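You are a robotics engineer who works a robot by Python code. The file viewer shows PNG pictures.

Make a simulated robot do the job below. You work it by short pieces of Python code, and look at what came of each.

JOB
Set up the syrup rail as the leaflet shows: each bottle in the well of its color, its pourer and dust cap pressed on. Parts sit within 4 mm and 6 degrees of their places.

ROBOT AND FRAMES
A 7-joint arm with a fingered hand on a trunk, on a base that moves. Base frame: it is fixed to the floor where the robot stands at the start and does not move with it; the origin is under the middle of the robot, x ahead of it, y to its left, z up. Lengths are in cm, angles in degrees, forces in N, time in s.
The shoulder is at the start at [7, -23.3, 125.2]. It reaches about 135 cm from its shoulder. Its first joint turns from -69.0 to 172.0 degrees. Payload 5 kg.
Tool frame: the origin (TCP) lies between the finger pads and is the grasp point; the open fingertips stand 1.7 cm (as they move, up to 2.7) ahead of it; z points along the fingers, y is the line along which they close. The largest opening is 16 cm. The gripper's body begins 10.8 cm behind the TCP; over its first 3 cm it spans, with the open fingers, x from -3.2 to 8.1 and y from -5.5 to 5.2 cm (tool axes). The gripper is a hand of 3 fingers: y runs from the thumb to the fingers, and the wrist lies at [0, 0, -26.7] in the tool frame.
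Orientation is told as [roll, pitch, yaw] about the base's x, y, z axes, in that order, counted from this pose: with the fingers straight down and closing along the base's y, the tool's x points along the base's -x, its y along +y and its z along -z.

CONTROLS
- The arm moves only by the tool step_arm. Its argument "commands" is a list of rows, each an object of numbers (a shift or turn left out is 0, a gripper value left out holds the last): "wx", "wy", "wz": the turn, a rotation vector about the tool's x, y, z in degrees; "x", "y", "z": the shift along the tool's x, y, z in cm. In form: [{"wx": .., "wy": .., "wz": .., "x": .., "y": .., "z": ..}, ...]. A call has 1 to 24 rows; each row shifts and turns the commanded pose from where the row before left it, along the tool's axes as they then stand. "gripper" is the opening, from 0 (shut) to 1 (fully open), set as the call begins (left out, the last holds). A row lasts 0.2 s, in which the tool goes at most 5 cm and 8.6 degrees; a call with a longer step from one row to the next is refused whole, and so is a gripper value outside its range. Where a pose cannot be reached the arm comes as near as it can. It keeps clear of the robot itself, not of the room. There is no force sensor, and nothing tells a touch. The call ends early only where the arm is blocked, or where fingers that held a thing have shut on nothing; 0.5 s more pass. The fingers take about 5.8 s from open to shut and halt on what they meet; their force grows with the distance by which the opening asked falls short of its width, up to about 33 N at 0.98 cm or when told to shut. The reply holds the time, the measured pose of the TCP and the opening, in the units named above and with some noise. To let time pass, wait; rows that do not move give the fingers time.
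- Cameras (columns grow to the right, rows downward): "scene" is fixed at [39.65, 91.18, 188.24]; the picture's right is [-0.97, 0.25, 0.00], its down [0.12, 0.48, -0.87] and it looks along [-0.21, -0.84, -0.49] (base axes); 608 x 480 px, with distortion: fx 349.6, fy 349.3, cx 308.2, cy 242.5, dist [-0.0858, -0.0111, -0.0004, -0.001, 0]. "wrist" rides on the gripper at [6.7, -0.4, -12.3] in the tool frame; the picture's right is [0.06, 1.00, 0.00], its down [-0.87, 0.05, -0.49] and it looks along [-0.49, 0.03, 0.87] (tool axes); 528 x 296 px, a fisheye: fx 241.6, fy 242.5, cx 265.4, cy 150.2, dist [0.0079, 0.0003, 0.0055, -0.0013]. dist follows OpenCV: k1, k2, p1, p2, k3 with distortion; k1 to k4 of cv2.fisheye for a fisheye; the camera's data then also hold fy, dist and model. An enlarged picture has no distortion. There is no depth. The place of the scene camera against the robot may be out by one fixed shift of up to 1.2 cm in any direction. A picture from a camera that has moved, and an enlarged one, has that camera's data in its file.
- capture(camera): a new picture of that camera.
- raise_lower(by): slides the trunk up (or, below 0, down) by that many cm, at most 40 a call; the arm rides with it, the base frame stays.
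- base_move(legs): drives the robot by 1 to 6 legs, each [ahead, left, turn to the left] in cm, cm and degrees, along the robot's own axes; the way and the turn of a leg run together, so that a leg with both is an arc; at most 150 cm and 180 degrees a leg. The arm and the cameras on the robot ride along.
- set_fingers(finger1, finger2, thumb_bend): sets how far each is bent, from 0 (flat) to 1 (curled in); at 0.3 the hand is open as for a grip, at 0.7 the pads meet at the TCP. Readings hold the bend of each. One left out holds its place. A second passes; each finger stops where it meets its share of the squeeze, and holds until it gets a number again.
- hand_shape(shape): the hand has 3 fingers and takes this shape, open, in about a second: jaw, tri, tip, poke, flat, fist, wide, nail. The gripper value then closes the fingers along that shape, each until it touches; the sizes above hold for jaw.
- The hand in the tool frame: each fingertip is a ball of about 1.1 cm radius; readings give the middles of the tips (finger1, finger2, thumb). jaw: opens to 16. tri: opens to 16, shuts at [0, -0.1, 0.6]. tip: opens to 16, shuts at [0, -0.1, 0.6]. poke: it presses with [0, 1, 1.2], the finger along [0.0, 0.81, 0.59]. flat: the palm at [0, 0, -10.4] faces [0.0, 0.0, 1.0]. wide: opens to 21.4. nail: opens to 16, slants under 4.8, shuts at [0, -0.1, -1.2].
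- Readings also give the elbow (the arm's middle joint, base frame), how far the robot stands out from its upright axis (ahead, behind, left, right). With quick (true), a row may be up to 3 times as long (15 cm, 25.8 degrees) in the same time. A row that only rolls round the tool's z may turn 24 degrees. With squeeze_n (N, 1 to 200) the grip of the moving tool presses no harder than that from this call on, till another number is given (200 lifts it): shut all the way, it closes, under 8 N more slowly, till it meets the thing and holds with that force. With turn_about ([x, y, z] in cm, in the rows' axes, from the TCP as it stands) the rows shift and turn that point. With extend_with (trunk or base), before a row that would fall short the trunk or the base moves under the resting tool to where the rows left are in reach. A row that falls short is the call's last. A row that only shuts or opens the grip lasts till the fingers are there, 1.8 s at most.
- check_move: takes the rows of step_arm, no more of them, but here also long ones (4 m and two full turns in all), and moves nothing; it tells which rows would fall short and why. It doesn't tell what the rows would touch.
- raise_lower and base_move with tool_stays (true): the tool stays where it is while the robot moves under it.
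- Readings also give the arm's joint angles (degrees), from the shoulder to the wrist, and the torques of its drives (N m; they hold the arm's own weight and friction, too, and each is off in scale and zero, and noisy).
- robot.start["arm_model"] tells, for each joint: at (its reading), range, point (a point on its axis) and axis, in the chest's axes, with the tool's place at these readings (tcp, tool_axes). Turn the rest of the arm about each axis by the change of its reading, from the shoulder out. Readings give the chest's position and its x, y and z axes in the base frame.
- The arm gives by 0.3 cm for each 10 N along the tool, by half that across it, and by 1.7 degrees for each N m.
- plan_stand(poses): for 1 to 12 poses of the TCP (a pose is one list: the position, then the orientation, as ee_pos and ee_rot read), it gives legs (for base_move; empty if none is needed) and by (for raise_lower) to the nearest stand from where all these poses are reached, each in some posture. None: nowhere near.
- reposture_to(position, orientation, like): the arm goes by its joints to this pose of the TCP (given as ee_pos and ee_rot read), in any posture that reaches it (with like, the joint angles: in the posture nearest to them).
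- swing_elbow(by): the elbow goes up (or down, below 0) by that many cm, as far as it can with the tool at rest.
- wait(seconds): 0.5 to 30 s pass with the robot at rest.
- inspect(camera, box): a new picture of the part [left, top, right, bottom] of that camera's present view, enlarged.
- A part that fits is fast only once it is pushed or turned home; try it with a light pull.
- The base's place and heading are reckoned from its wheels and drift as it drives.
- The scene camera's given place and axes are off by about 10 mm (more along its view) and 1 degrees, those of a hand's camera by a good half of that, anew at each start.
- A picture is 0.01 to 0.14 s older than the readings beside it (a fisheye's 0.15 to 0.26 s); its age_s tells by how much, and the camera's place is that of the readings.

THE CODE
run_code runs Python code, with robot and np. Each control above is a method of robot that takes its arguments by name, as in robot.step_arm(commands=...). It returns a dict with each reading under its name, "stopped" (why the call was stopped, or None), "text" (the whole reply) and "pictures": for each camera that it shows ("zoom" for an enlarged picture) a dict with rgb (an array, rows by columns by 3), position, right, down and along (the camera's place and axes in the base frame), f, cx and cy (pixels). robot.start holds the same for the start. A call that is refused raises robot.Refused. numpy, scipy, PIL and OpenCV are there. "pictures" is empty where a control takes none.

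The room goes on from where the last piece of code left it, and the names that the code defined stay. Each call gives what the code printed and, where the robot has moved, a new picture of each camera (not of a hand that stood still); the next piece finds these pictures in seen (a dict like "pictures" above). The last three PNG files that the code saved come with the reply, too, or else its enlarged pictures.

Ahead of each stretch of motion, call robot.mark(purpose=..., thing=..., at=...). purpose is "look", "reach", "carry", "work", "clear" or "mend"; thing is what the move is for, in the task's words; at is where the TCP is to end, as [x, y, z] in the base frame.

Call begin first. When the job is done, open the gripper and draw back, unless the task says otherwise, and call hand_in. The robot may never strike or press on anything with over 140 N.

Request:
begin()

```text
The code runs in /workdir/runs/start0.
time: 0.0
ee_pos: [62.04, -3.79, 122.22]
ee_rot: [0.1, 0.1, 0.0]
grip_width: 15.95
shape: jaw
bend: [0.3, 0.3, 0.3]
fingertips: [[1.48, 8.99, 0.64], [-1.49, 8.97, 0.74], [0.0, -9.19, 0.53]]
joint angles: [130.3, 26.1, -99.6, 113.3, -83.7, 36.3, 86.2]
joint torques: [43.3, -1.61, 14.21, -8.36, 0.31, 0.06, 0.12]
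elbow: [46.93, -44.81, 158.54]
trunk travel left (down, up): [-64.2, 29.8]
robot x, y, heading: [0.09, 0.26, -0.1]
stands out: [67.4, 28.0, 28.0, 53.2]
chest position: [0.46, -0.36, 125.05]
chest axes: [[1.0, 0.0, -0.0041], [0.0, 1.0, 0.0029], [0.0041, -0.0029, 1.0]]
at 0 s; pictures: scene, wrist
```

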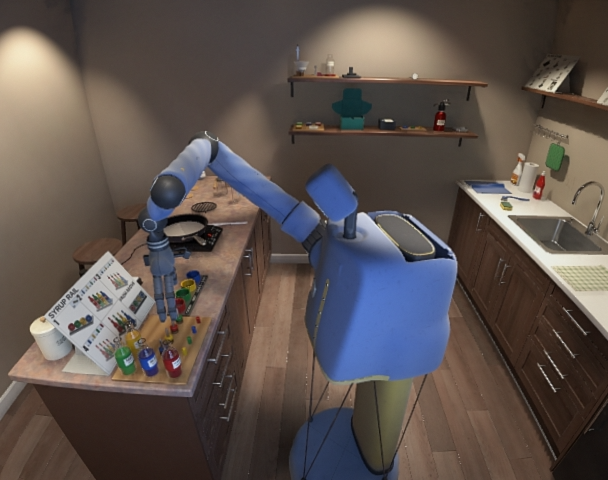

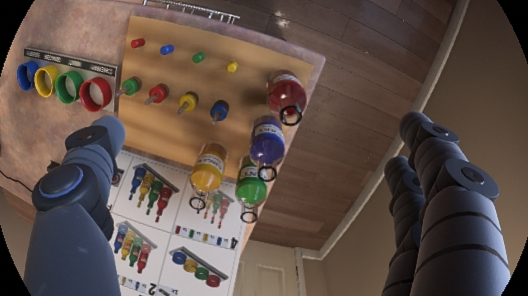

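```python
print(robot.start.keys())
print(robot.start['arm_model'])
from PIL import Image
def save(p,name):
    Image.fromarray(p['rgb']).save(name)
r=robot.inspect(camera='scene',box=[40,240,170,385]); z1=r['pictures']['zoom']; save(z1,'a.png'); print(r['text']); print({k:v for k,v in z1.items() if k!='rgb'}, z1['rgb'].shape)
r=robot.inspect(camera='scene',box=[100,260,230,390]); z2=r['pictures']['zoom']; save(z2,'b.png')
r=robot.inspect(camera='wrist',box=[90,140,260,296]); z3=r['pictures']['zoom']; save(z3,'c.png');print({k:v for k,v in z3.items() if k!='rgb'}, z3['rgb'].shape)
```

```text
dict_keys(['stopped', 'text', 'time', 'ee_pos', 'ee_rot', 'grip_width', 'shape', 'bend', 'fingertips', 'joint angles', 'joint torques', 'elbow', 'trunk travel left (down, up)', 'robot x, y, heading', 'stands out', 'chest position', 'chest axes', 'pictures', 'arm_model'])
{'at': [130.31, 26.07, -99.64, 113.34, -83.67, 36.26, 86.17], 'range': [[-66.0, 170.0], [-23.0, 147.0], [-147.0, 147.0], [2.0, 144.0], [-84.0, 84.0], [-115.0, 115.0], [-172.0, 172.0]], 'point': [[6.49, -14.17, 0.12], [6.49, -22.96, 0.15], [17.99, -30.34, 10.0], [46.48, -44.21, 33.58], [55.09, -2.54, 31.91], [60.7, -2.94, 24.36], [60.74, -2.97, 18.86]], 'axis': [[0.0, -1.0, 0.0029], [0.65, -0.0022, -0.7599], [0.6826, -0.4378, 0.5851], [-0.5849, 0.1527, 0.7966], [0.8003, -0.0511, 0.5974], [0.0666, 0.9978, -0.0039], [0.0071, -0.0044, -1.0]], 'slides': [False, False, False, False, False, False, False], 'tcp': [60.89, -3.06, -2.31], 'tool_axes': [[-1.0, -0.0002, -0.0071], [-0.0002, 1.0, -0.0044], [0.0071, -0.0044, -1.0]]}
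3.03 times; it has an f, cx and cy of its own
{'position': array([ 39.65,  91.18, 188.24]), 'right': array([-0.9693,  0.2458,  0.    ]), 'down': array([ 0.1208,  0.4762, -0.871 ]), 'along': array([-0.2141, -0.8443, -0.4913]), 'f': 1058.6, 'cx': 959.3, 'cy': 7.5, 'age_s': 0.09} (480, 608, 3)
{'position': array([ 55.26,  -4.26, 134.4 ]), 'right': array([-0.0626,  0.998 ,  0.0018]), 'down': array([0.8695, 0.0537, 0.4909]), 'along': array([ 0.4899,  0.0323, -0.8712]), 'f': 518.9, 'cx': 539.4, 'cy': 53.7, 'age_s': 0.242} (528, 528, 3)
at 0 s; pictures: a.png, b.png, c.png
```

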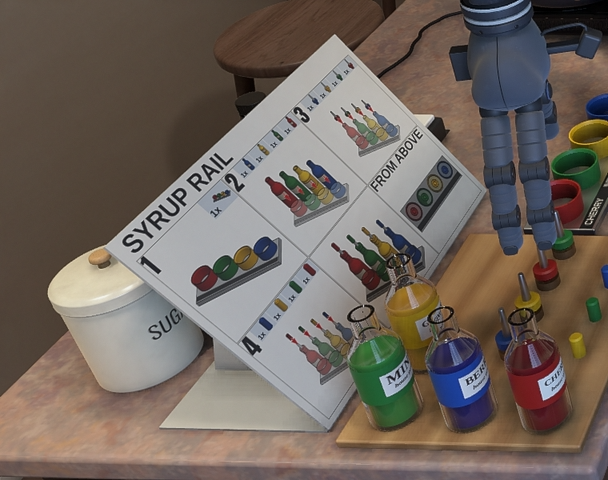

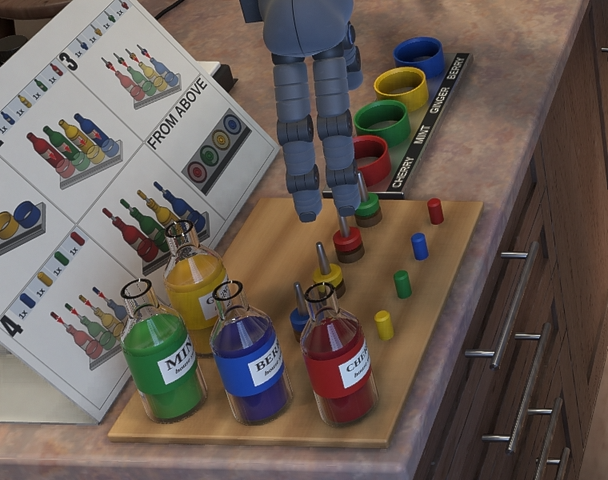

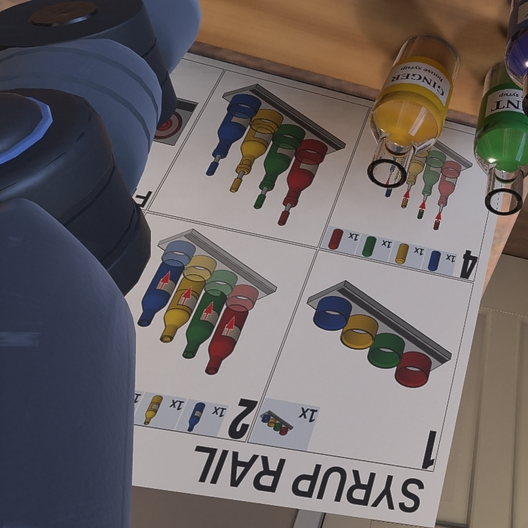

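```python
def zoom(cam,box,name=None,rot=False):
    r=robot.inspect(camera=cam,box=box); z=r['pictures']['zoom']
    if name: Image.fromarray(z['rgb'][::-1,::-1] if rot else z['rgb']).save(name)
    return z
za=zoom('scene',[85,250,160,310],'a.png')
zb=zoom('scene',[80,300,160,365],'b.png')
zc=zoom('wrist',[115,155,185,225],'c.png',rot=True)
```

```text
at 0 s; pictures: a.png, b.png, c.png
```

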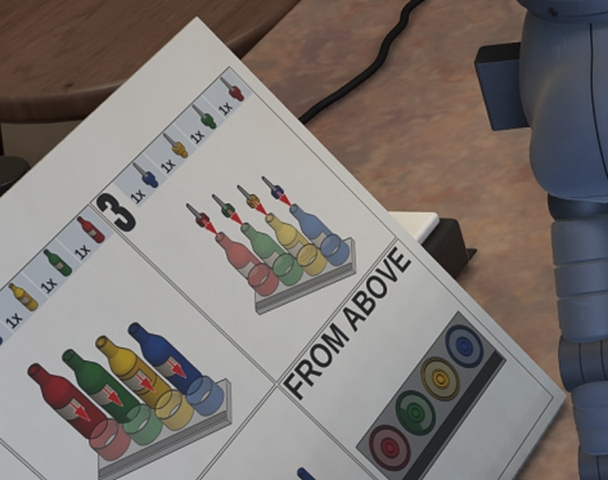

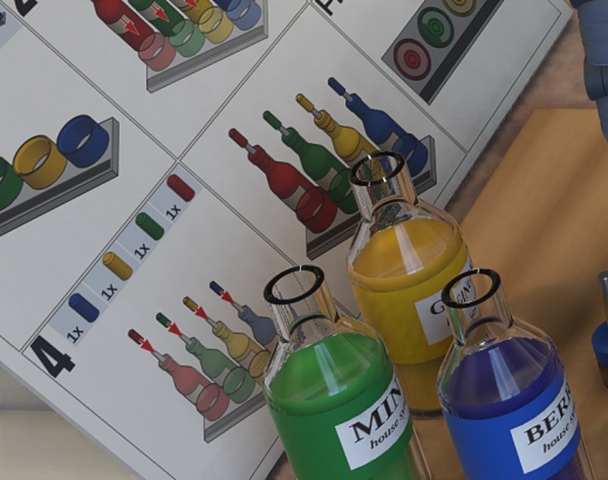

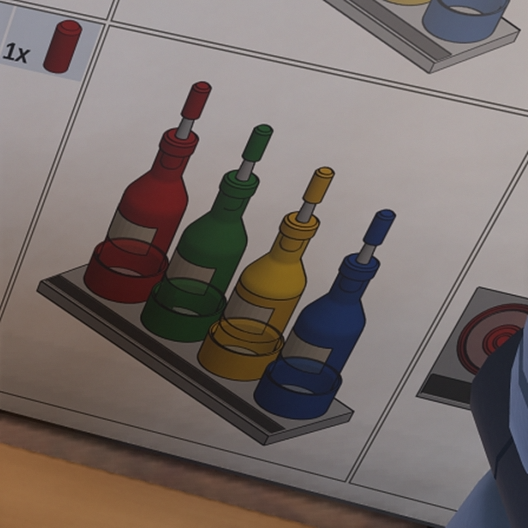

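```python
zd=zoom('wrist',[10,30,125,125],'a.png')
ze=zoom('wrist',[110,25,245,135],'b.png')
zf=zoom('wrist',[180,65,320,230],'c.png')
```

```text
at 0 s; pictures: a.png, b.png, c.png
```

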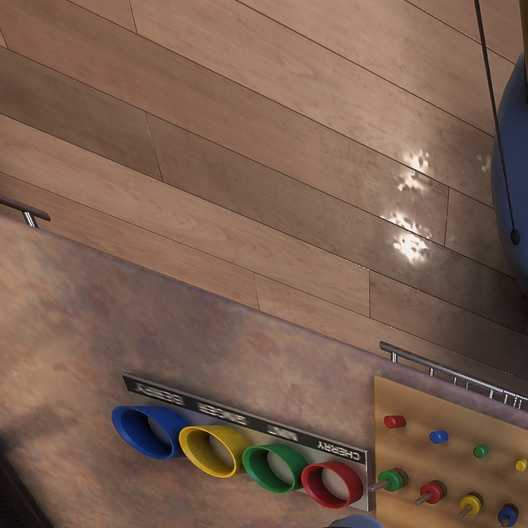

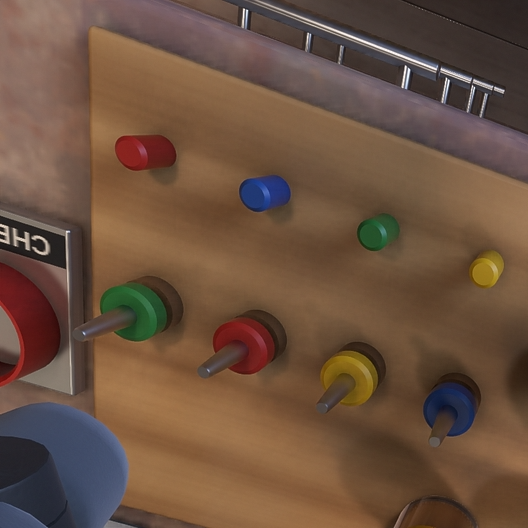

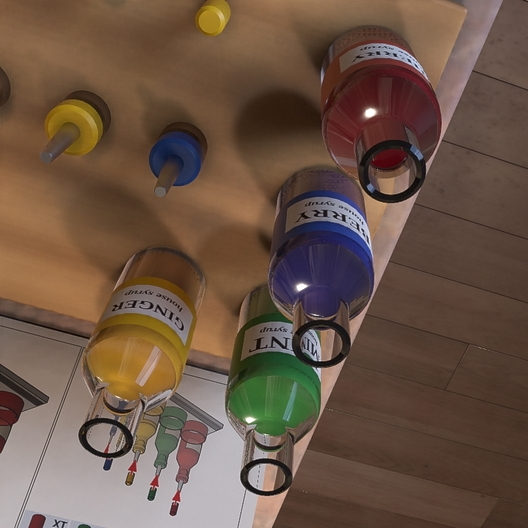

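```python
s1=zoom('scene',[105,318,190,385],'a.png')
s2=zoom('scene',[150,305,220,360],'b.png')
s3=zoom('scene',[155,265,225,322],'c.png')
for z in (s1,s2,s3,zd,ze,zf): print({k:v for k,v in z.items() if k!='rgb'})
```

```text
{'position': array([ 39.65,  91.18, 188.24]), 'right': array([-0.9693,  0.2458,  0.    ]), 'down': array([ 0.1208,  0.4762, -0.871 ]), 'along': array([-0.2141, -0.8443, -0.4913]), 'f': 2260.2, 'cx': 1382.6, 'cy': -493.9, 'age_s': 0.09}
{'position': array([ 39.65,  91.18, 188.24]), 'right': array([-0.9693,  0.2458,  0.    ]), 'down': array([ 0.1208,  0.4762, -0.871 ]), 'along': array([-0.2141, -0.8443, -0.4913]), 'f': 2871.7, 'cx': 1338.2, 'cy': -517.1, 'age_s': 0.09}
{'position': array([ 39.65,  91.18, 188.24]), 'right': array([-0.9693,  0.2458,  0.    ]), 'down': array([ 0.1208,  0.4762, -0.871 ]), 'along': array([-0.2141, -0.8443, -0.4913]), 'f': 2858.2, 'cx': 1285.3, 'cy': -185.2, 'age_s': 0.09}
{'position': array([ 55.26,  -4.26, 134.4 ]), 'right': array([-0.0626,  0.998 ,  0.0018]), 'down': array([0.8695, 0.0537, 0.4909]), 'along': array([ 0.4899,  0.0323, -0.8712]), 'f': 260.5, 'cx': 558.4, 'cy': 558.4, 'age_s': 0.242}
{'position': array([ 55.26,  -4.26, 134.4 ]), 'right': array([-0.0626,  0.998 ,  0.0018]), 'down': array([0.8695, 0.0537, 0.4909]), 'along': array([ 0.4899,  0.0323, -0.8712]), 'f': 704.4, 'cx': 587.7, 'cy': 522.0, 'age_s': 0.242}
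{'position': array([ 55.26,  -4.26, 134.4 ]), 'right': array([-0.0626,  0.998 ,  0.0018]), 'down': array([0.8695, 0.0537, 0.4909]), 'along': array([ 0.4899,  0.0323, -0.8712]), 'f': 714.0, 'cx': 315.6, 'cy': 273.1, 'age_s': 0.242}
at 0 s; pictures: a.png, b.png, c.png
```

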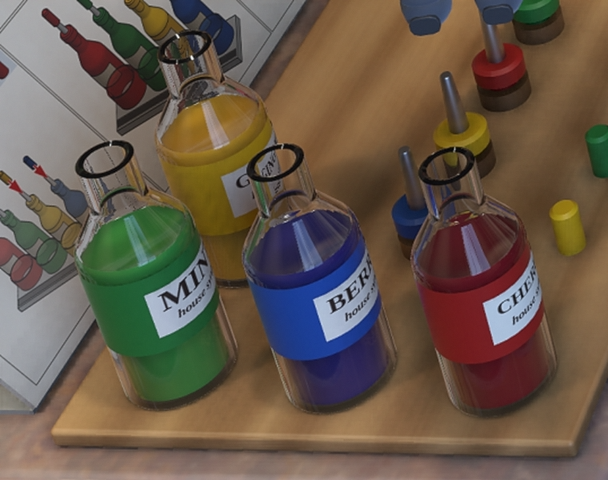

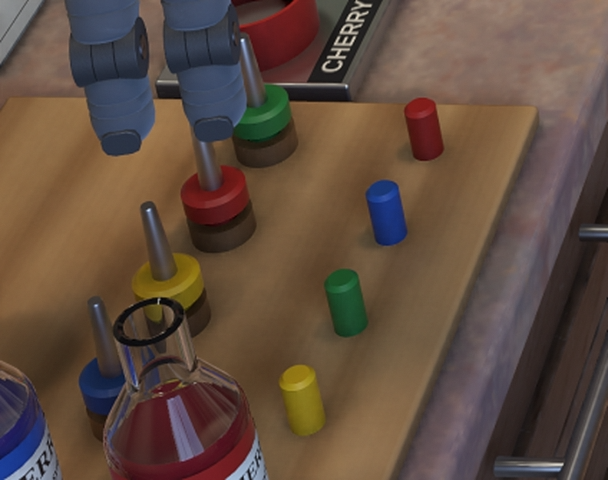

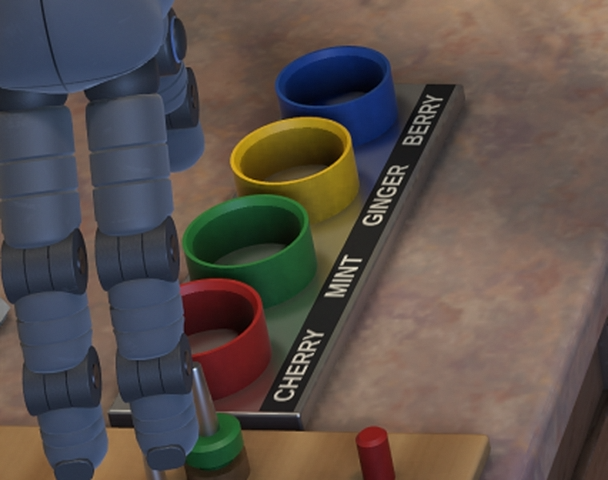

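```python
import cv2
from scipy.spatial.transform import Rotation as Rot
from scipy.optimize import least_squares
np.set_printoptions(precision=2,suppress=True,linewidth=150)
def ray(z,u,v):
    d=z['along']+z['right']*(u-z['cx'])/z['f']+z['down']*(v-z['cy'])/z['f']
    return np.array(z['position'],float),d/np.linalg.norm(d)
def tri(*rays):
    A=np.zeros((3,3));b=np.zeros(3)
    for o,d in rays:
        M=np.eye(3)-np.outer(d,d);A+=M;b+=M@o
    p=np.linalg.solve(A,b)
    return p,[float(np.linalg.norm(np.cross(p-o,d))) for o,d in rays]
def onz(z,u,v,h):
    o,d=ray(z,u,v);return o+d*(h-o[2])/d[2]
def proj(z,p):
    q=np.array(p,float)-z['position'];w=q@z['along']
    return np.stack([z['cx']+z['f']*(q@z['right'])/w,z['cy']+z['f']*(q@z['down'])/w],-1)
obs={
'b_red':[(s1,447,165),(zf,392,171)],
'b_blue':[(s1,276,162),(zf,321.5,343)],
'b_green':[(s1,105,159),(zf,266,476)],
'b_yel':[(s1,185,47),(zf,105,437)],
'p_green_tip':[(s2,243,36),(ze,80,334)],
'p_yel_tip':[(s2,148,205),(ze,322,408)],
'p_blue_tip':[(s2,96,299),(ze,435,442)],
'c_red':[(s2,420,106),(ze,131,153)],
'c_blue':[(s2,383,190),(ze,254,194)],
'c_green':[(s2,342,279),(ze,373,234)],
'c_yel':[(s2,297,377),(ze,484,272)],
'board_corner':[(s2,538,107),(ze,90,27)],
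'w_blue':[(s3,333,77),(zd,143,432)],
'w_yel':[(s3,291,151),(zd,207,451)],
'w_green':[(s3,246,233),(zd,269,469)],
}
for k,o in obs.items():
    p,e=tri(*[ray(*x) for x in o]);print(k,p,np.array(e))
print(robot.start['pictures']['wrist'].keys())
```

```text
b_red [ 65.67  -0.06 104.4 ] [0.96 0.96]
b_blue [ 74.12  -2.38 105.03] [1.38 1.38]
b_green [ 82.25  -4.59 105.63] [1.59 1.59]
b_yel [ 80.24 -12.9  105.26] [1.71 1.71]
p_green_tip [ 67.23 -34.38  90.87] [1.12 1.12]
p_yel_tip [ 69.74 -18.87  94.22] [1.19 1.19]
p_blue_tip [ 71.01 -12.03  95.33] [1.2 1.2]
c_red [ 58.22 -31.79  86.13] [0.25 0.25]
c_blue [ 59.73 -24.08  87.64] [0.4 0.4]
c_green [ 61.22 -16.68  89.16] [0.51 0.51]
c_yel [62.75 -9.94 90.11] [0.57 0.57]
board_corner [ 52.2  -34.27  82.84] [0.21 0.21]
w_blue [  69.35 -131.79   44.41] [0.7 0.7]
w_yel [ 68.98 -92.27  63.56] [0.5 0.5]
w_green [ 68.6  -64.04  77.31] [0.94 0.94]
dict_keys(['position', 'right', 'down', 'along', 'f', 'cx', 'cy', 'fy', 'dist', 'model', 'age_s', 'rgb'])
at 0 s; pictures: none, as the robot has not moved
```

```python
R0=np.diag([-1.,1,-1])
def rotm(rpy): return Rot.from_euler('xyz',rpy,degrees=True).as_matrix()@R0
st=robot.start
Rt=rotm(st['ee_rot']);pt=np.array(st['ee_pos'])
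tips=[pt+Rt@np.array(t) for t in st['fingertips']]
print(tips)
s4=zoom('scene',[135,265,205,330])
def draw(z,pts,name,rad=None,scale=1):
    im=z['rgb'].copy()
    for p in pts:
        u,v=proj(z,p); cv2.drawMarker(im,(int(round(u)),int(round(v))),(255,0,255),cv2.MARKER_CROSS,8,1)
        if rad: cv2.circle(im,(int(round(u)),int(round(v))),int(rad*z['f']/((p-z['position'])@z['along'])),(255,255,0),1)
    Image.fromarray(im).save(name)
draw(s4,tips,'a.png',1.1)
print([proj(s4,t) for t in tips])
w1=zoom('wrist',[50,90,160,200]);draw(w1,tips,'b.png',1.1)
w2=zoom('wrist',[365,95,475,205]);draw(w2,tips,'c.png',1.1)
for i in range(3):
    r=robot.capture(camera='wrist');print(r.keys(), r['text'], r['pictures']['wrist']['position'], r['pictures']['wrist']['along'])
```

```text
[array([ 60.56,   5.2 , 121.6 ]), array([ 63.53,   5.18, 121.49]), array([ 62.04, -12.98, 121.67])]
[array([286.47, 322.34]), array([209.11, 336.03]), array([291.88,  76.04])]
dict_keys(['stopped', 'text', 'taken', 'pictures']) taken [ 55.26  -4.26 134.4 ] [ 0.49  0.03 -0.87]
dict_keys(['stopped', 'text', 'taken', 'pictures']) taken [ 55.26  -4.26 134.4 ] [ 0.49  0.03 -0.87]
dict_keys(['stopped', 'text', 'taken', 'pictures']) taken [ 55.26  -4.26 134.4 ] [ 0.49  0.03 -0.87]
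at 0 s; pictures: a.png, b.png, c.png
```

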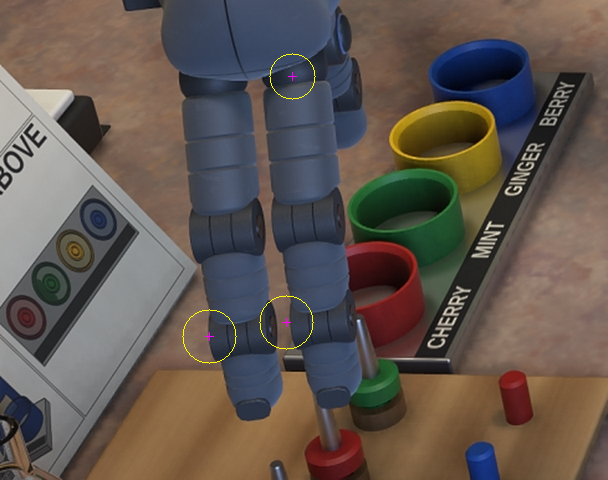

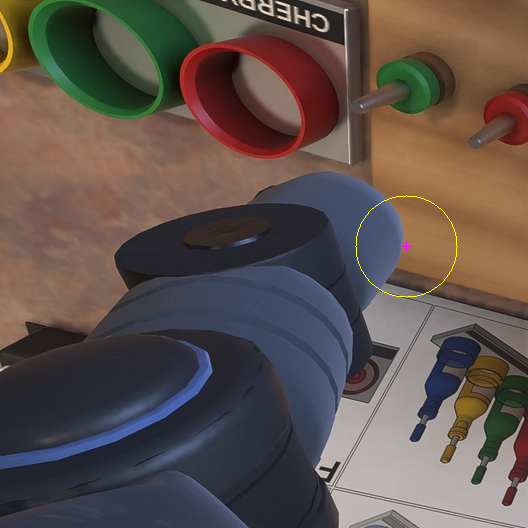

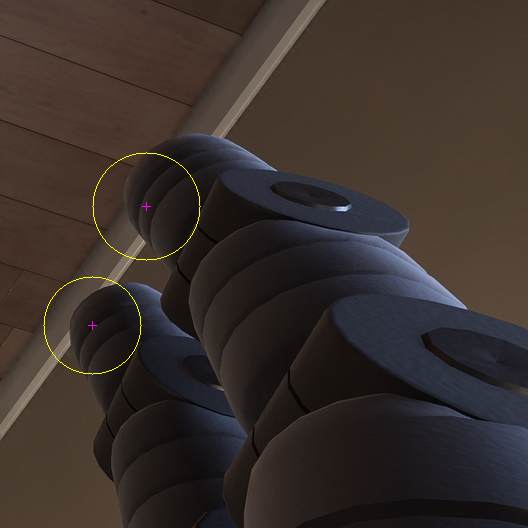

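```python
def adj(z,dp,dr):
    # dp, dr in the camera's own axes (right, down, along)
    Rc=np.stack([z['right'],z['down'],z['along']],1)
    U,_,Vt=np.linalg.svd(Rc);Rc=U@Vt
    R2=Rc@Rot.from_rotvec(np.radians(dr)).as_matrix()
    o=dict(z);o['position']=z['position']+Rc@np.array(dp);o['right'],o['down'],o['along']=R2.T
    return o
isS=lambda z: z['position'][1]>80
grp={'b':0,'p':1,'c':2,'board':3,'w':4}
names=list(obs)
def unpack(x):
    P={k:np.array([x[17+2*i],x[18+2*i],x[12+grp[k.split('_')[0]]]]) for i,k in enumerate(names)}
    return P
# cap bottoms (centres) on the board
capbot={'c_red':[(s2,427,149),(ze,160,151)],'c_blue':[(s2,390,234),(ze,276,191)],'c_green':[(s2,350,324),(ze,384,229)],'c_yel':[(s2,307,423),(ze,488,265)]}
def res(x):
    A=lambda z: adj(z,x[0:3],x[3:6]) if isS(z) else adj(z,x[6:9],x[9:12])
    P=unpack(x);r=[]
    for k,o in obs.items():
        for z,u,v in o: r+=list((proj(A(z),P[k])-[u,v])/1.5)
    for k,o in capbot.items():
        for z,u,v in o: r+=list((proj(A(z),[P[k][0],P[k][1],x[15]])-[u,v])/3)
    for t,uv in zip(tips,[(331,378),(252,390),(342,122)]): r+=list((proj(A(s4),t)-uv)/6)
    for t,z,uv in zip(tips,[w2,w2,w1],[(178,190),(120,330),(350,228)]): r+=list((proj(A(z),t)-uv)/20)
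    r+=list(x[0:3]/[1,1,1.5])+list(x[3:6]/1)+list(x[6:9]/[.5,.5,.8])+list(x[9:12]/.6)
    return np.array(r)
x0=np.zeros(17+2*len(names));x0[12:17]=[107,99,95,92,95]
for i,k in enumerate(names):
    z,u,v=obs[k][1];x0[17+2*i:19+2*i]=onz(z,u,v,x0[12+grp[k.split('_')[0]]])[:2]
sol=least_squares(res,x0);x=sol.x
cov=np.linalg.inv(sol.jac.T@sol.jac);sd=np.sqrt(np.diag(cov))
print(sol.cost,x[:17],sd[:17],sep='\n')
P=unpack(x)
for i,k in enumerate(names):print(k,P[k],sd[17+2*i:19+2*i])
print(sol.fun)
```

```text
9.532466965501705
[ -0.6   -1.01  -0.11   0.88  -0.72  -0.44   0.28   0.11   1.33  -0.    -0.1   -0.32 107.17  99.24  94.82  92.07  95.09]
[0.72 0.58 1.13 0.28 0.34 0.35 0.21 0.18 0.21 0.35 0.34 0.37 0.28 0.36 0.4  0.43 0.89]
b_red [ 65.94  -0.36 107.17] [0.16 0.19]
b_blue [ 74.21  -2.52 107.17] [0.21 0.21]
b_green [ 82.49  -4.71 107.17] [0.29 0.25]
b_yel [ 80.43 -12.54 107.17] [0.27 0.29]
p_green_tip [ 66.37 -27.91  99.24] [0.25 0.43]
p_yel_tip [ 69.39 -16.65  99.24] [0.22 0.31]
p_blue_tip [ 70.86 -11.01  99.24] [0.22 0.27]
c_red [ 58.66 -26.08  94.82] [0.25 0.41]
c_blue [ 60.11 -20.38  94.82] [0.23 0.35]
c_green [ 61.61 -14.68  94.82] [0.21 0.3 ]
c_yel [63.12 -9.   94.82] [0.2  0.26]
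board_corner [ 53.45 -28.2   92.07] [0.28 0.45]
w_blue [ 62.11 -59.02  95.09] [0.45 1.49]
w_yel [ 64.02 -51.83  95.09] [0.42 1.34]
w_green [ 65.89 -44.41  95.09] [0.4  1.21]
[ 0.05  0.04 -0.02  0.03 -0.15  0.09 -0.07 -0.2   0.02 -0.07  0.05  0.04 -0.14 -0.3   0.16 -0.14 -0.56  0.11 -0.08 -0.58 -0.31 -0.41  0.29 -0.35
 -0.42  0.   -0.04 -0.59 -0.09  0.56 -0.52  0.08 -0.04 -0.04  0.09  0.44  0.15  0.47 -0.68  0.63  0.51 -0.16 -0.12  1.05 -0.76 -0.73  0.49 -0.64
  0.11  0.37 -0.45  0.42  0.25 -0.04  0.06  0.57  0.22 -0.13  0.21  0.52  0.44  0.31  0.14  0.09  0.69 -0.05 -0.11 -0.27  0.71  0.15  0.54 -0.31
  0.51 -0.23  0.77 -0.17  0.05 -0.27  0.42 -0.1  -0.65  0.87  0.12  0.33 -0.15 -0.1  -0.06  0.27 -0.6  -1.01 -0.07  0.88 -0.72 -0.44  0.57  0.23
  1.66 -0.   -0.17 -0.54]
at 0 s; pictures: none, as the robot has not moved
```

```python
cal=x[:12].copy()
def A(z): return adj(z,cal[0:3],cal[3:6]) if isS(z) else adj(z,cal[6:9],cal[9:12])
def circ(c,r,n=90):
    a=np.linspace(0,2*np.pi,n);return np.array(c)+np.stack([r*np.cos(a),r*np.sin(a),0*a],1)
def overlay(z,curves,name,sc=2,pts=(),raw=False):
    za=z if raw else A(z)
    im=cv2.resize(z['rgb'],None,fx=sc,fy=sc,interpolation=cv2.INTER_CUBIC)
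    for c in curves:
        uv=(proj(za,c)+.5)*sc-.5
        cv2.polylines(im,[np.round(uv*16).astype(np.int32)],False,(0,255,255),1,cv2.LINE_AA,4)
    for p in pts:
        u,v=(proj(za,p)+.5)*sc-.5; cv2.drawMarker(im,(int(round(u)),int(round(v))),(255,0,255),cv2.MARKER_CROSS,10,1)
    Image.fromarray(im).save(name)
def bottle(p):
    x,y,z=p
    return [circ([x,y,z],1.33),circ([x,y,z],1.0),circ([x,y,z-2.8],1.33),circ([x,y,z-6],2.75),circ([x,y,z-15],2.75)]
cs=sum([bottle(P[k]) for k in names if k.startswith('b_')],[])
overlay(s1,cs,'a.png');overlay(zf,cs,'b.png')
P['w_red']=2*P['w_green']-P['w_yel']
cs=sum([[circ(P[k],3.4),circ(P[k],2.95),circ(P[k]-[0,0,3],3.4)] for k in P if k.startswith('w_')],[])
overlay(s3,cs,'c.png')
def cylaz(z,u,v,c,r):
    o,d=ray(A(z),u,v);oc=o[:2]-c[:2];a=d[:2]@d[:2];b=2*oc@d[:2];cc=oc@oc-r*r
    t=(-b-np.sqrt(max(b*b-4*a*cc,0)))/(2*a);p=o+t*d
    return round(float(np.degrees(np.arctan2(p[1]-c[1],p[0]-c[0]))%360),1),round(float(p[2]),2)
for k,uvs in {'b_green':[(144,296),(158,338)],'b_blue':[(313,300),(325,343)],'b_red':[(483,305),(493,346)],'b_yel':[(221,177),(235,218)]}.items():
    print(k,[cylaz(s1,u,v,P[k],2.78) for u,v in uvs])
```

```text
b_green [(105.0, 100.32), (103.8, 97.35)]
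b_blue [(104.7, 100.28), (103.3, 97.26)]
b_red [(104.6, 100.15), (103.7, 97.25)]
b_yel [(105.1, 100.28), (105.4, 97.28)]
at 0 s; pictures: a.png, b.png, c.png
```

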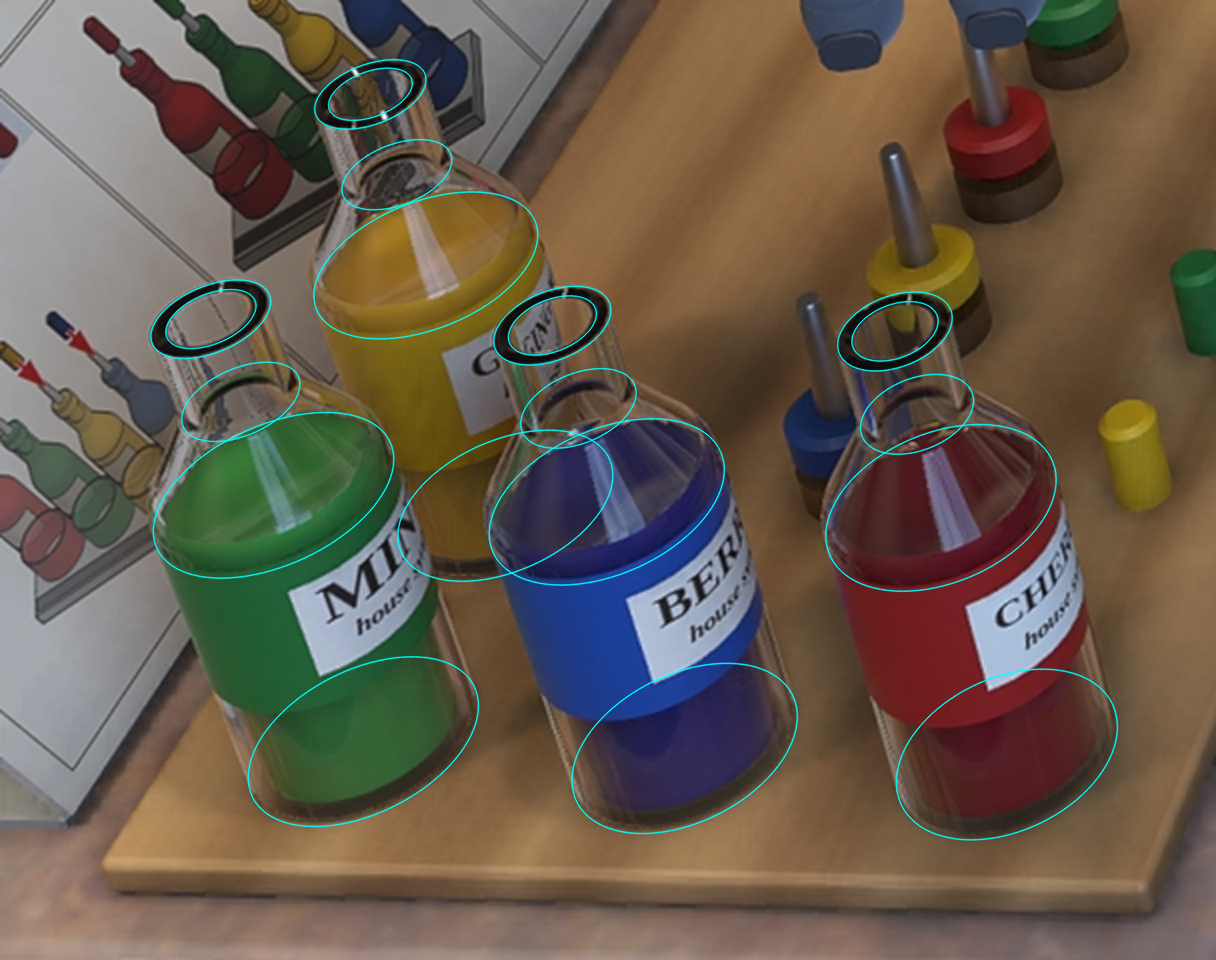

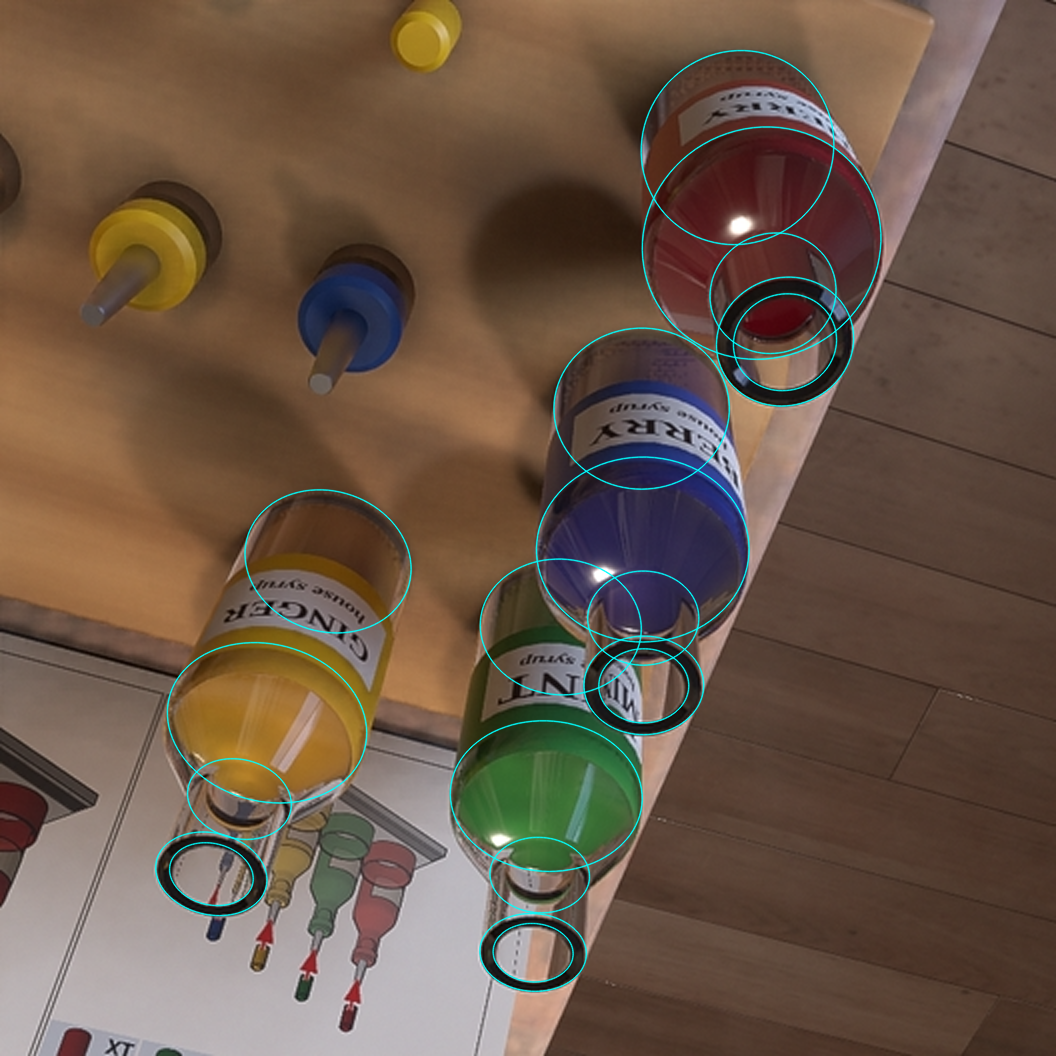

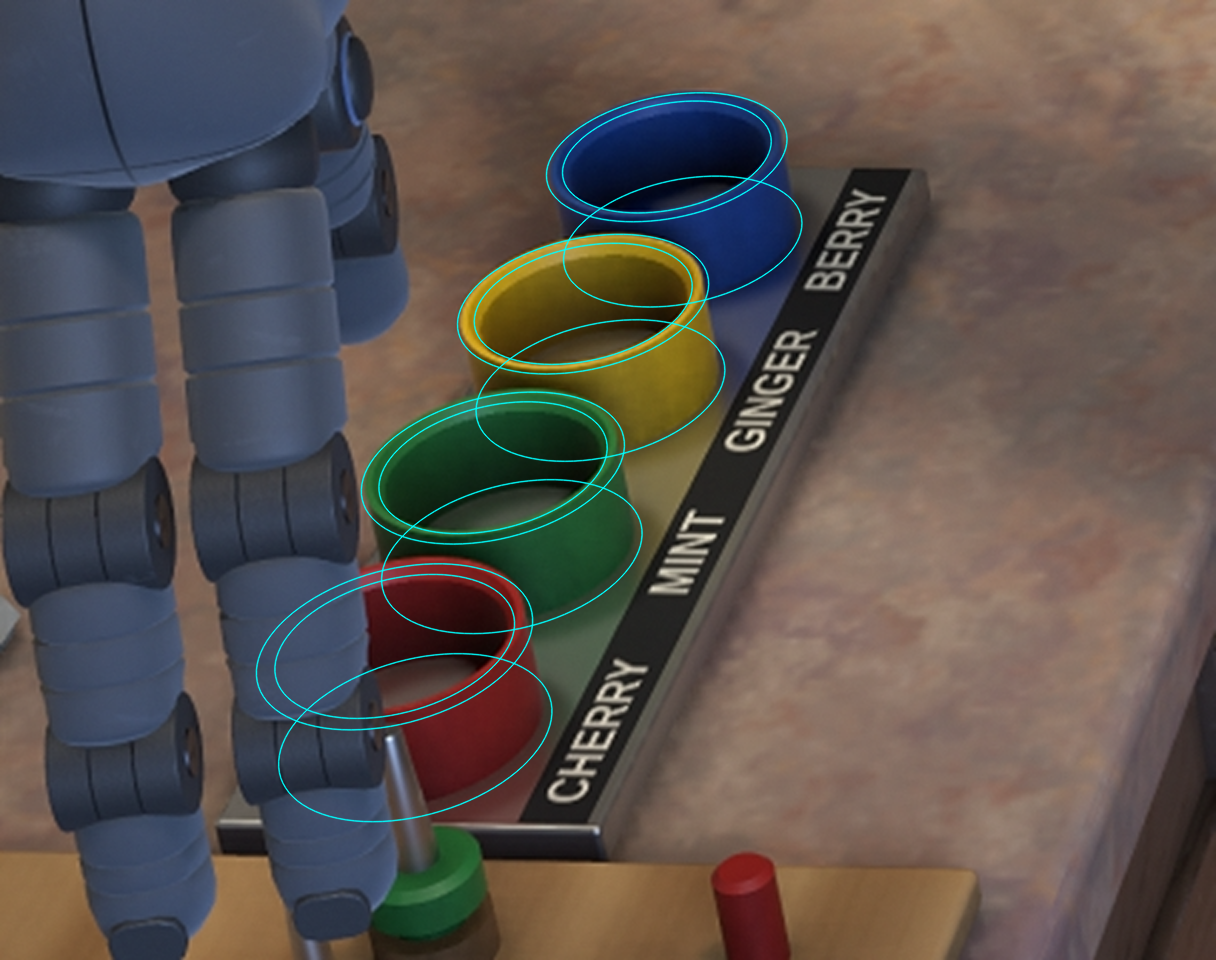

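```python
YAW=-14.6
S={'p':np.array(st['ee_pos'],float),'R':rotm(st['ee_rot']),'last':st}
def mkrows(poses,p=None,R=None):
    p=S['p'].copy() if p is None else p;R=S['R'].copy() if R is None else R;rows=[]
    for q,Q in poses:
        d=R.T@(np.array(q)-p);w=np.degrees(Rot.from_matrix(R.T@Q).as_rotvec())
        rows.append(dict(x=float(d[0]),y=float(d[1]),z=float(d[2]),wx=float(w[0]),wy=float(w[1]),wz=float(w[2])));p=np.array(q,float);R=Q
    return rows
RW=rotm([0,0,YAW])
def chk(pts,R=RW):
    r=robot.check_move(commands=mkrows([(q,R) for q in pts]));print(r['text']);return r
r=chk([[65.9,-.4,112],[65.9,-.4,106],[65.9,-.4,116],[67.8,-37,116],[67.8,-37,106],[67.8,-37,113],[82.5,-4.7,113],[82.5,-4.7,106],[82.5,-4.7,124],[65.9,-44.4,124],[65.9,-44.4,106],[65.9,-44.4,124],[62.1,-59,124],[62.1,-59,106]])
print(r)
r=chk([[63.1,-9,110],[63.1,-9,94.5],[58.7,-26,94.5],[66.4,-28,95],[70.9,-11,95],[70.9,-11,118],[62,-59,118]])
print(robot.plan_stand(poses=[[*q,0,0,YAW] for q in [[65.9,-.4,106],[82.5,-4.7,124],[82.5,-4.7,106],[62.1,-59,124],[62.1,-59,106],[58.7,-26,94.5],[63.1,-9,94.5],[70.9,-11,95]]]))
```

```text
would fall short: row 13, 14 (row 13: joint 3, 5 at its end (1 is at the shoulder); short by 10.9 cm and 0.0 degrees; another posture of the arm reaches the last pose; with extend_with the robot looks for a place from which the rows are in reach)
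fingertips at the last pose, as now bent (base frame): [[62.7, -49.8, 105.5], [65.6, -50.6, 105.5], [59.5, -67.8, 105.7]]
{'stopped': None, 'text': 'would fall short: row 13, 14 (row 13: joint 3, 5 at its end (1 is at the shoulder); short by 10.9 cm and 0.0 degrees; another posture of the arm reaches the last pose; with extend_with the robot looks for a place from which the rows are in reach)\nfingertips at the last pose, as now bent (base frame): [[62.7, -49.8, 105.5], [65.6, -50.6, 105.5], [59.5, -67.8, 105.7]]', 'would fall short': 'row 13, 14 (row 13: joint 3, 5 at its end (1 is at the shoulder); short by 10.9 cm and 0.0 degrees; another posture of the arm reaches the last pose; with extend_with the robot looks for a place from which the rows are in reach)', 'fingertips at the last pose, as now bent (base frame)': [[62.7, -49.8, 105.5], [65.6, -50.6, 105.5], [59.5, -67.8, 105.7]], 'pictures': {}}
would fall short: row 7 (row 7: joint 3, 5 at its end (1 is at the shoulder); short by 8.0 cm and 0.0 degrees; another posture of the arm reaches the last pose; with extend_with the robot looks for a place from which the rows are in reach)
fingertips at the last pose, as now bent (base frame): [[62.6, -49.8, 117.5], [65.5, -50.5, 117.5], [59.4, -67.8, 117.7]]
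{'stopped': None, 'text': 'legs: []\nby: 0.0', 'legs': [], 'by': 0.0, 'pictures': {}}
at 0 s; pictures: scene, wrist
```

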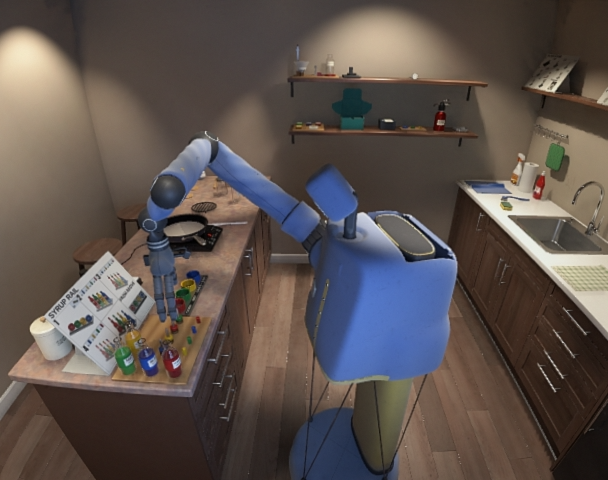

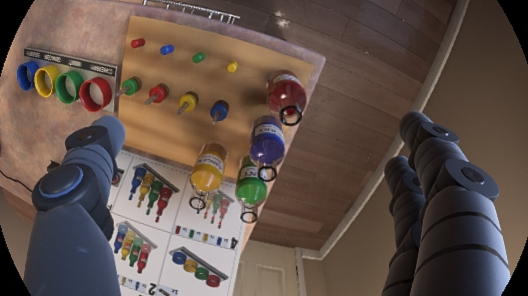

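```python
AM=st['arm_model'];q0=np.array(AM['at']);RG=np.array(AM['range']);PT=np.array(AM['point']);AX=np.array(AM['axis']);AX/=np.linalg.norm(AX,axis=1)[:,None]
T0=np.array(AM['tcp']);RT0=np.array(AM['tool_axes']).T
def fk(q,cp=None,cR=None,full=False):
    cp=np.array(S['last']['chest position']) if cp is None else cp
    cR=np.array(S['last']['chest axes']).T if cR is None else cR
    R=np.eye(3);t=np.zeros(3);js=[]
    for i in range(7):
        js.append(cp+cR@(R@PT[i]+t))
        Ri=cv2.Rodrigues(AX[i]*np.radians(q[i]-q0[i]))[0]
        t=t+R@(PT[i]-Ri@PT[i]);R=R@Ri
    p=cp+cR@(R@T0+t);Q=cR@R@RT0
    return (p,Q,np.array(js)) if full else (p,Q)
print(fk(q0,full=True))
def ik(p,R,qi,cp=None,w=0.0):
    mid=RG.mean(1);half=(RG[:,1]-RG[:,0])/2
    def f(q):
        a,Q=fk(q,cp);return np.r_[a-p,np.degrees(cv2.Rodrigues(R.T@Q)[0].ravel()),w*((q-mid)/half)**4]
    s=least_squares(f,np.clip(qi,RG[:,0]+.1,RG[:,1]-.1),bounds=(RG[:,0],RG[:,1]),max_nfev=60);return s.x,np.linalg.norm(s.fun[:6])
rng=np.random.default_rng(0)
for tgt in ([62,-59,122],[66,-.4,112]):
    sols=[]
    for i in range(60):
        q,e=ik(np.array(tgt),RW,rng.uniform(RG[:,0],RG[:,1]))
        if e<.05: sols.append(q)
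    sols.sort(key=lambda q:(np.sign(q[5]),q[0]))
    print(tgt)
    for q in sols: print(q.round(0),'margin',np.minimum(q-RG[:,0],RG[:,1]-q).min().round(0),'elbow',fk(q,full=True)[2][3].round(0))
```

```text
(array([ 61.34,  -3.41, 122.48]), array([[-1., -0.,  0.],
       [-0.,  1., -0.],
       [-0., -0., -1.]]), array([[  6.95, -14.53, 125.1 ],
       [  6.95, -23.32, 125.11],
       [ 18.49, -30.73, 134.89],
       [ 47.08, -44.67, 158.31],
       [ 55.68,  -2.99, 156.73],
       [ 61.26,  -3.37, 149.15],
       [ 61.28,  -3.38, 143.65]]))
[62, -59, 122]
[-15. 127.  20. 102. -84.  35.  41.] margin 0.0 elbow [ 19. -67. 158.]
[-15. 127.  20. 102. -83.  35.  41.] margin 1.0 elbow [ 19. -67. 158.]
[-14. 128.  19. 102. -82.  36.  41.] margin 2.0 elbow [ 19. -67. 159.]
[-14. 128.  18. 103. -82.  36.  41.] margin 2.0 elbow [ 19. -67. 159.]
[-14. 128.  18. 103. -82.  36.  41.] margin 2.0 elbow [ 19. -67. 159.]
[-13. 129.  17. 103. -80.  37.  41.] margin 4.0 elbow [ 19. -66. 160.]
[-13. 129.  17. 103. -80.  37.  41.] margin 4.0 elbow [ 19. -66. 160.]
[-11. 136.   8. 104. -70.  41.  44.] margin 11.0 elbow [ 18. -62. 164.]
[-10. 138.   5. 104. -66.  43.  45.] margin 9.0 elbow [ 18. -61. 166.]
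[-10. 142.  -0. 105. -59.  45.  47.] margin 5.0 elbow [ 18. -58. 168.]
[ -9. 144.  -3. 105. -55.  46.  49.] margin 3.0 elbow [ 18. -56. 169.]
[ -9. 145.  -3. 106. -54.  46.  49.] margin 2.0 elbow [ 18. -56. 170.]
[126. -11.  95. 102.  84.  35. 103.] margin 0.0 elbow [ 52. -17. 158.]
[126. -11.  95. 102.  84.  35. 103.] margin 0.0 elbow [ 52. -17. 158.]
[127. -11.  96. 102.  83.  35. 103.] margin 1.0 elbow [ 52. -17. 158.]
[128. -11.  97. 103.  82.  36. 102.] margin 2.0 elbow [ 51. -17. 159.]
[128. -11.  97. 103.  82.  36. 102.] margin 2.0 elbow [ 51. -17. 159.]
[129. -11.  98. 103.  81.  37. 102.] margin 3.0 elbow [ 51. -17. 160.]
[129. -11.  99. 103.  80.  37. 102.] margin 4.0 elbow [ 51. -17. 160.]
[132. -10. 103. 103.  75.  39. 101.] margin 9.0 elbow [ 49. -17. 162.]
[137.  -9. 109. 104.  67.  42.  99.] margin 14.0 elbow [ 46. -18. 165.]
[152.  -2. 129. 107.  36.  50.  87.] margin 18.0 elbow [ 35. -24. 174.]
[163.   9. 147. 108.   4.  53.  73.] margin 0.0 elbow [ 26. -34. 177.]
[66, -0.4, 112]
[118.  23. -98. 110. -84.  25. 101.] margin 0.0 elbow [ 54. -42. 150.]
[118.  23. -98. 110. -84.  25. 101.] margin 0.0 elbow [ 54. -42. 150.]
[118.  23. -99. 110. -84.  25. 101.] margin 0.0 elbow [ 54. -42. 150.]
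[119.  23. -99. 110. -83.  25. 101.] margin 1.0 elbow [ 54. -42. 150.]
[119.  23. -99. 110. -83.  25. 101.] margin 1.0 elbow [ 54. -42. 150.]
[119.  23. -99. 110. -83.  26. 101.] margin 1.0 elbow [ 54. -42. 150.]
[119.  23. -99. 110. -83.  26. 101.] margin 1.0 elbow [ 54. -42. 150.]
[119.  23. -99. 110. -83.  26. 101.] margin 1.0 elbow [ 54. -42. 150.]
[ 120.   23. -101.  110.  -82.   26.  101.] margin 2.0 elbow [ 53. -42. 151.]
[ 121.   23. -102.  110.  -81.   27.  102.] margin 3.0 elbow [ 53. -42. 152.]
[ 130.   20. -115.  112.  -67.   31.  104.] margin 17.0 elbow [ 49. -39. 159.]
at 0 s; pictures: none, as the robot has not moved
```

```python
keyp=[[65.9,-.4,106],[82.5,-4.7,106],[82.5,-4.7,123],[70.9,-11,95],[63.1,-9,94.5],[58.7,-26,94.5],[67.8,-37,106],[67.8,-37,123],[62.1,-59,106],[62.1,-59,118]]
cp0=np.array(st['chest position'])
def evalstand(dx,dy,th,dz):
    Rz=Rot.from_euler('z',th,degrees=True).as_matrix();q=q0.copy();out=[]
    for p in keyp:
        pl=Rz.T@(np.array(p)-[dx,dy,dz]);q,e=ik(pl,Rz.T@RW,q,cp0,w=.05)
        out.append((round(e,1),int(np.minimum(q-RG[:,0],RG[:,1]-q).min()),int(q[5])))
    return out
for c in [(0,0,0,0),(0,0,0,15),(0,0,0,28),(0,0,0,-15),(0,0,-15,0),(0,0,-20,0),(-5,-20,0,0),(-7,-25,0,0),(-3,-10,-14.6,0),(-5,-18,-14.6,0)]:
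    print(c,[tuple(map(float,o)) for o in evalstand(*c)])
# counter edge
for uv in [(10,225),(200,290),(380,360)]: print(onz(A(zd),*uv,91))
```

```text
(0, 0, 0, 0) [(0.0, 0.0, 19.0), (0.0, 0.0, 21.0), (0.0, 0.0, 38.0), (0.0, 8.0, 12.0), (0.0, 7.0, 9.0), (0.0, 8.0, 9.0), (0.0, 5.0, 21.0), (0.0, 2.0, 37.0), (0.1, 0.0, 19.0), (5.3, 0.0, 27.0)]
(0, 0, 0, 15) [(0.0, 7.0, 7.0), (0.0, 8.0, 12.0), (0.0, 5.0, 26.0), (0.0, 13.0, 0.0), (0.0, 13.0, -2.0), (0.0, 14.0, -5.0), (0.0, 10.0, 8.0), (0.0, 1.0, 21.0), (0.0, 2.0, 5.0), (0.0, 0.0, 16.0)]
(0, 0, 0, 28) [(0.0, 7.0, -4.0), (0.0, 9.0, 2.0), (0.0, 4.0, 13.0), (0.0, 22.0, -4.0), (0.0, 21.0, -10.0), (0.0, 22.0, -14.0), (0.0, 13.0, -2.0), (0.0, 3.0, 9.0), (0.0, 12.0, 0.0), (0.0, 4.0, 5.0)]
(0, 0, 0, -15) [(0.0, 0.0, 34.0), (0.0, 1.0, 36.0), (0.0, 0.0, 60.0), (0.0, 14.0, 29.0), (0.0, 12.0, 26.0), (0.0, 8.0, 25.0), (0.0, 3.0, 35.0), (0.0, 0.0, 52.0), (6.6, 0.0, 29.0), (11.7, 0.0, 36.0)]
(0, 0, -15, 0) [(0.0, 8.0, 23.0), (0.0, 6.0, 27.0), (0.0, 2.0, 44.0), (0.0, 15.0, 17.0), (0.0, 13.0, 13.0), (0.0, 12.0, 11.0), (0.0, 9.0, 23.0), (0.0, 1.0, 36.0), (0.0, 3.0, 21.0), (0.0, 1.0, 32.0)]
(0, 0, -20, 0) [(0.0, 6.0, 23.0), (0.0, 4.0, 27.0), (0.0, 2.0, 46.0), (0.0, 15.0, 18.0), (0.0, 15.0, 14.0), (0.0, 15.0, 12.0), (0.0, 12.0, 25.0), (0.0, 0.0, 36.0), (0.0, 3.0, 21.0), (0.0, 1.0, 32.0)]
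(-5, -20, 0, 0) [(0.0, 8.0, 26.0), (0.0, 4.0, 30.0), (0.0, 2.0, 51.0), (0.0, 9.0, 16.0), (0.0, 12.0, 15.0), (0.0, 10.0, 11.0), (0.0, 7.0, 22.0), (0.0, 4.0, 38.0), (0.0, 2.0, 20.0), (0.0, 1.0, 31.0)]
(-7, -25, 0, 0) [(0.0, 8.0, 28.0), (0.0, 4.0, 35.0), (0.0, 1.0, 62.0), (0.0, 15.0, 21.0), (0.0, 14.0, 17.0), (0.0, 13.0, 12.0), (0.0, 9.0, 24.0), (0.0, 9.0, 41.0), (0.0, 9.0, 22.0), (0.0, 1.0, 31.0)]
(-3, -10, -14.6, 0) [(0.0, 6.0, 24.0), (0.0, 5.0, 31.0), (0.0, 2.0, 52.0), (0.0, 18.0, 21.0), (0.0, 17.0, 17.0), (0.0, 15.0, 13.0), (0.0, 10.0, 24.0), (0.0, 0.0, 36.0), (0.0, 1.0, 20.0), (0.0, 1.0, 31.0)]
(-5, -18, -14.6, 0) [(0.0, 5.0, 26.0), (0.0, 1.0, 36.0), (1.9, 0.0, 67.0), (0.0, 10.0, 33.0), (0.0, 12.0, 27.0), (0.0, 21.0, 20.0), (0.0, 20.0, 31.0), (0.0, 6.0, 40.0), (0.0, 8.0, 23.0), (0.0, 5.0, 33.0)]
[ 42.34 -64.67  91.  ]
[ 46.33 -47.14  91.  ]
[ 51.69 -27.67  91.  ]
at 0 s; pictures: none, as the robot has not moved
```

```python
from scipy.optimize import minimize
def bestmargin(p,R,qi):
    def eq(y):
        a,Q=fk(y[:7],cp0);return np.r_[a-p,np.degrees(cv2.Rodrigues(R.T@Q)[0].ravel())]
    s=minimize(lambda y:-y[7],np.r_[qi,0],jac=lambda y:-np.eye(8)[7],constraints=[{'type':'eq','fun':eq},{'type':'ineq','fun':lambda y:np.r_[y[:7]-RG[:,0]-y[7],RG[:,1]-y[:7]-y[7]]}],method='SLSQP',options={'maxiter':60,'ftol':1e-3,'eps':1e-2})
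    return s.x
def ev2(dx,dy,th,dz):
    Rz=Rot.from_euler('z',th,degrees=True).as_matrix();out=[]
    for p in keyp:
        y=bestmargin(Rz.T@(np.array(p)-[dx,dy,dz]),Rz.T@RW,q0);out.append((int(y[7]),int(y[5])))
    return out
for c in [(0,0,0,0),(0,0,0,15),(0,0,-15,0),(0,0,-22,0),(-5,-20,0,0),(-7,-25,0,0),(-3,-10,-14.6,0),(-3,-10,-14.6,5)]:
    print(c,ev2(*c))
```

```text
(0, 0, 0, 0) [(25, 27), (20, 32), (16, 48), (22, 17), (22, 13), (14, 10), (11, 23), (7, 39), (0, 19), (-4, 29)]
(0, 0, 0, 15) [(25, 13), (22, 20), (20, 34), (23, 4), (23, 0), (18, -4), (15, 10), (11, 25), (7, 8), (1, 16)]
(0, 0, -15, 0) [(25, 30), (20, 37), (17, 53), (25, 21), (27, 17), (22, 13), (18, 27), (15, 43), (11, 25), (7, 35)]
(0, 0, -22, 0) [(20, 29), (13, 35), (9, 52), (24, 22), (26, 19), (25, 15), (20, 29), (17, 45), (14, 27), (11, 37)]
(-5, -20, 0, 0) [(22, 33), (18, 40), (13, 58), (24, 24), (26, 20), (24, 14), (19, 27), (15, 43), (10, 23), (7, 34)]
(-7, -25, 0, 0) [(17, 33), (11, 41), (5, 68), (24, 26), (24, 22), (25, 16), (20, 28), (17, 44), (13, 24), (10, 35)]
(-3, -10, -14.6, 0) [(17, 30), (11, 36), (6, 55), (23, 23), (24, 19), (25, 16), (21, 29), (18, 45), (14, 26), (11, 36)]
(-3, -10, -14.6, 5) [(17, 25), (12, 32), (8, 48), (23, 19), (23, 15), (25, 11), (21, 24), (19, 40), (15, 21), (12, 32)]
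at 0 s; pictures: none, as the robot has not moved
```

```python
robot.mark(purpose='reach',thing='red cherry bottle (face the counter so that bottles and rail are in reach)',at=[57.8,-22.8,122.2])
r=robot.base_move(legs=[[0,0,-18]]);print(r['text']);S['last']=r
print({k:v for k,v in robot.capture(camera='wrist')['pictures']['wrist'].items() if k!='rgb'})
```

```text
time: 1.5
ee_pos: [57.63, -22.95, 122.31]
ee_rot: [0.1, 0.2, -18.4]
grip_width: 15.96
shape: jaw
bend: [0.3, 0.3, 0.3]
fingertips: [[1.45, 9.04, 0.6], [-1.56, 8.93, 0.58], [0.0, -9.19, 0.53]]
joint angles: [130.2, 26.0, -99.6, 113.2, -83.6, 36.3, 86.1]
joint torques: [44.34, -0.84, 14.52, -8.38, 0.26, 0.21, 0.2]
elbow: [30.79, -57.22, 158.39]
trunk travel left (down, up): [-64.2, 29.8]
robot x, y, heading: [-0.04, -0.1, -18.4]
stands out: [67.5, 28.0, 28.0, 53.1]
chest position: [0.32, -0.39, 125.16]
chest axes: [[0.9493, -0.3143, -0.0044], [0.3143, 0.9493, 0.0025], [0.0034, -0.0037, 1.0]]
{'position': array([ 51.18, -21.24, 134.41]), 'right': array([0.25, 0.97, 0.  ]), 'down': array([ 0.84, -0.22,  0.49]), 'along': array([ 0.47, -0.12, -0.87]), 'f': 241.6, 'cx': 265.4, 'cy': 150.2, 'fy': 242.5, 'dist': array([ 0.01,  0.  ,  0.01, -0.  ]), 'model': 'fisheye', 'age_s': 0.222}
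at 2 s; pictures: scene, wrist
```

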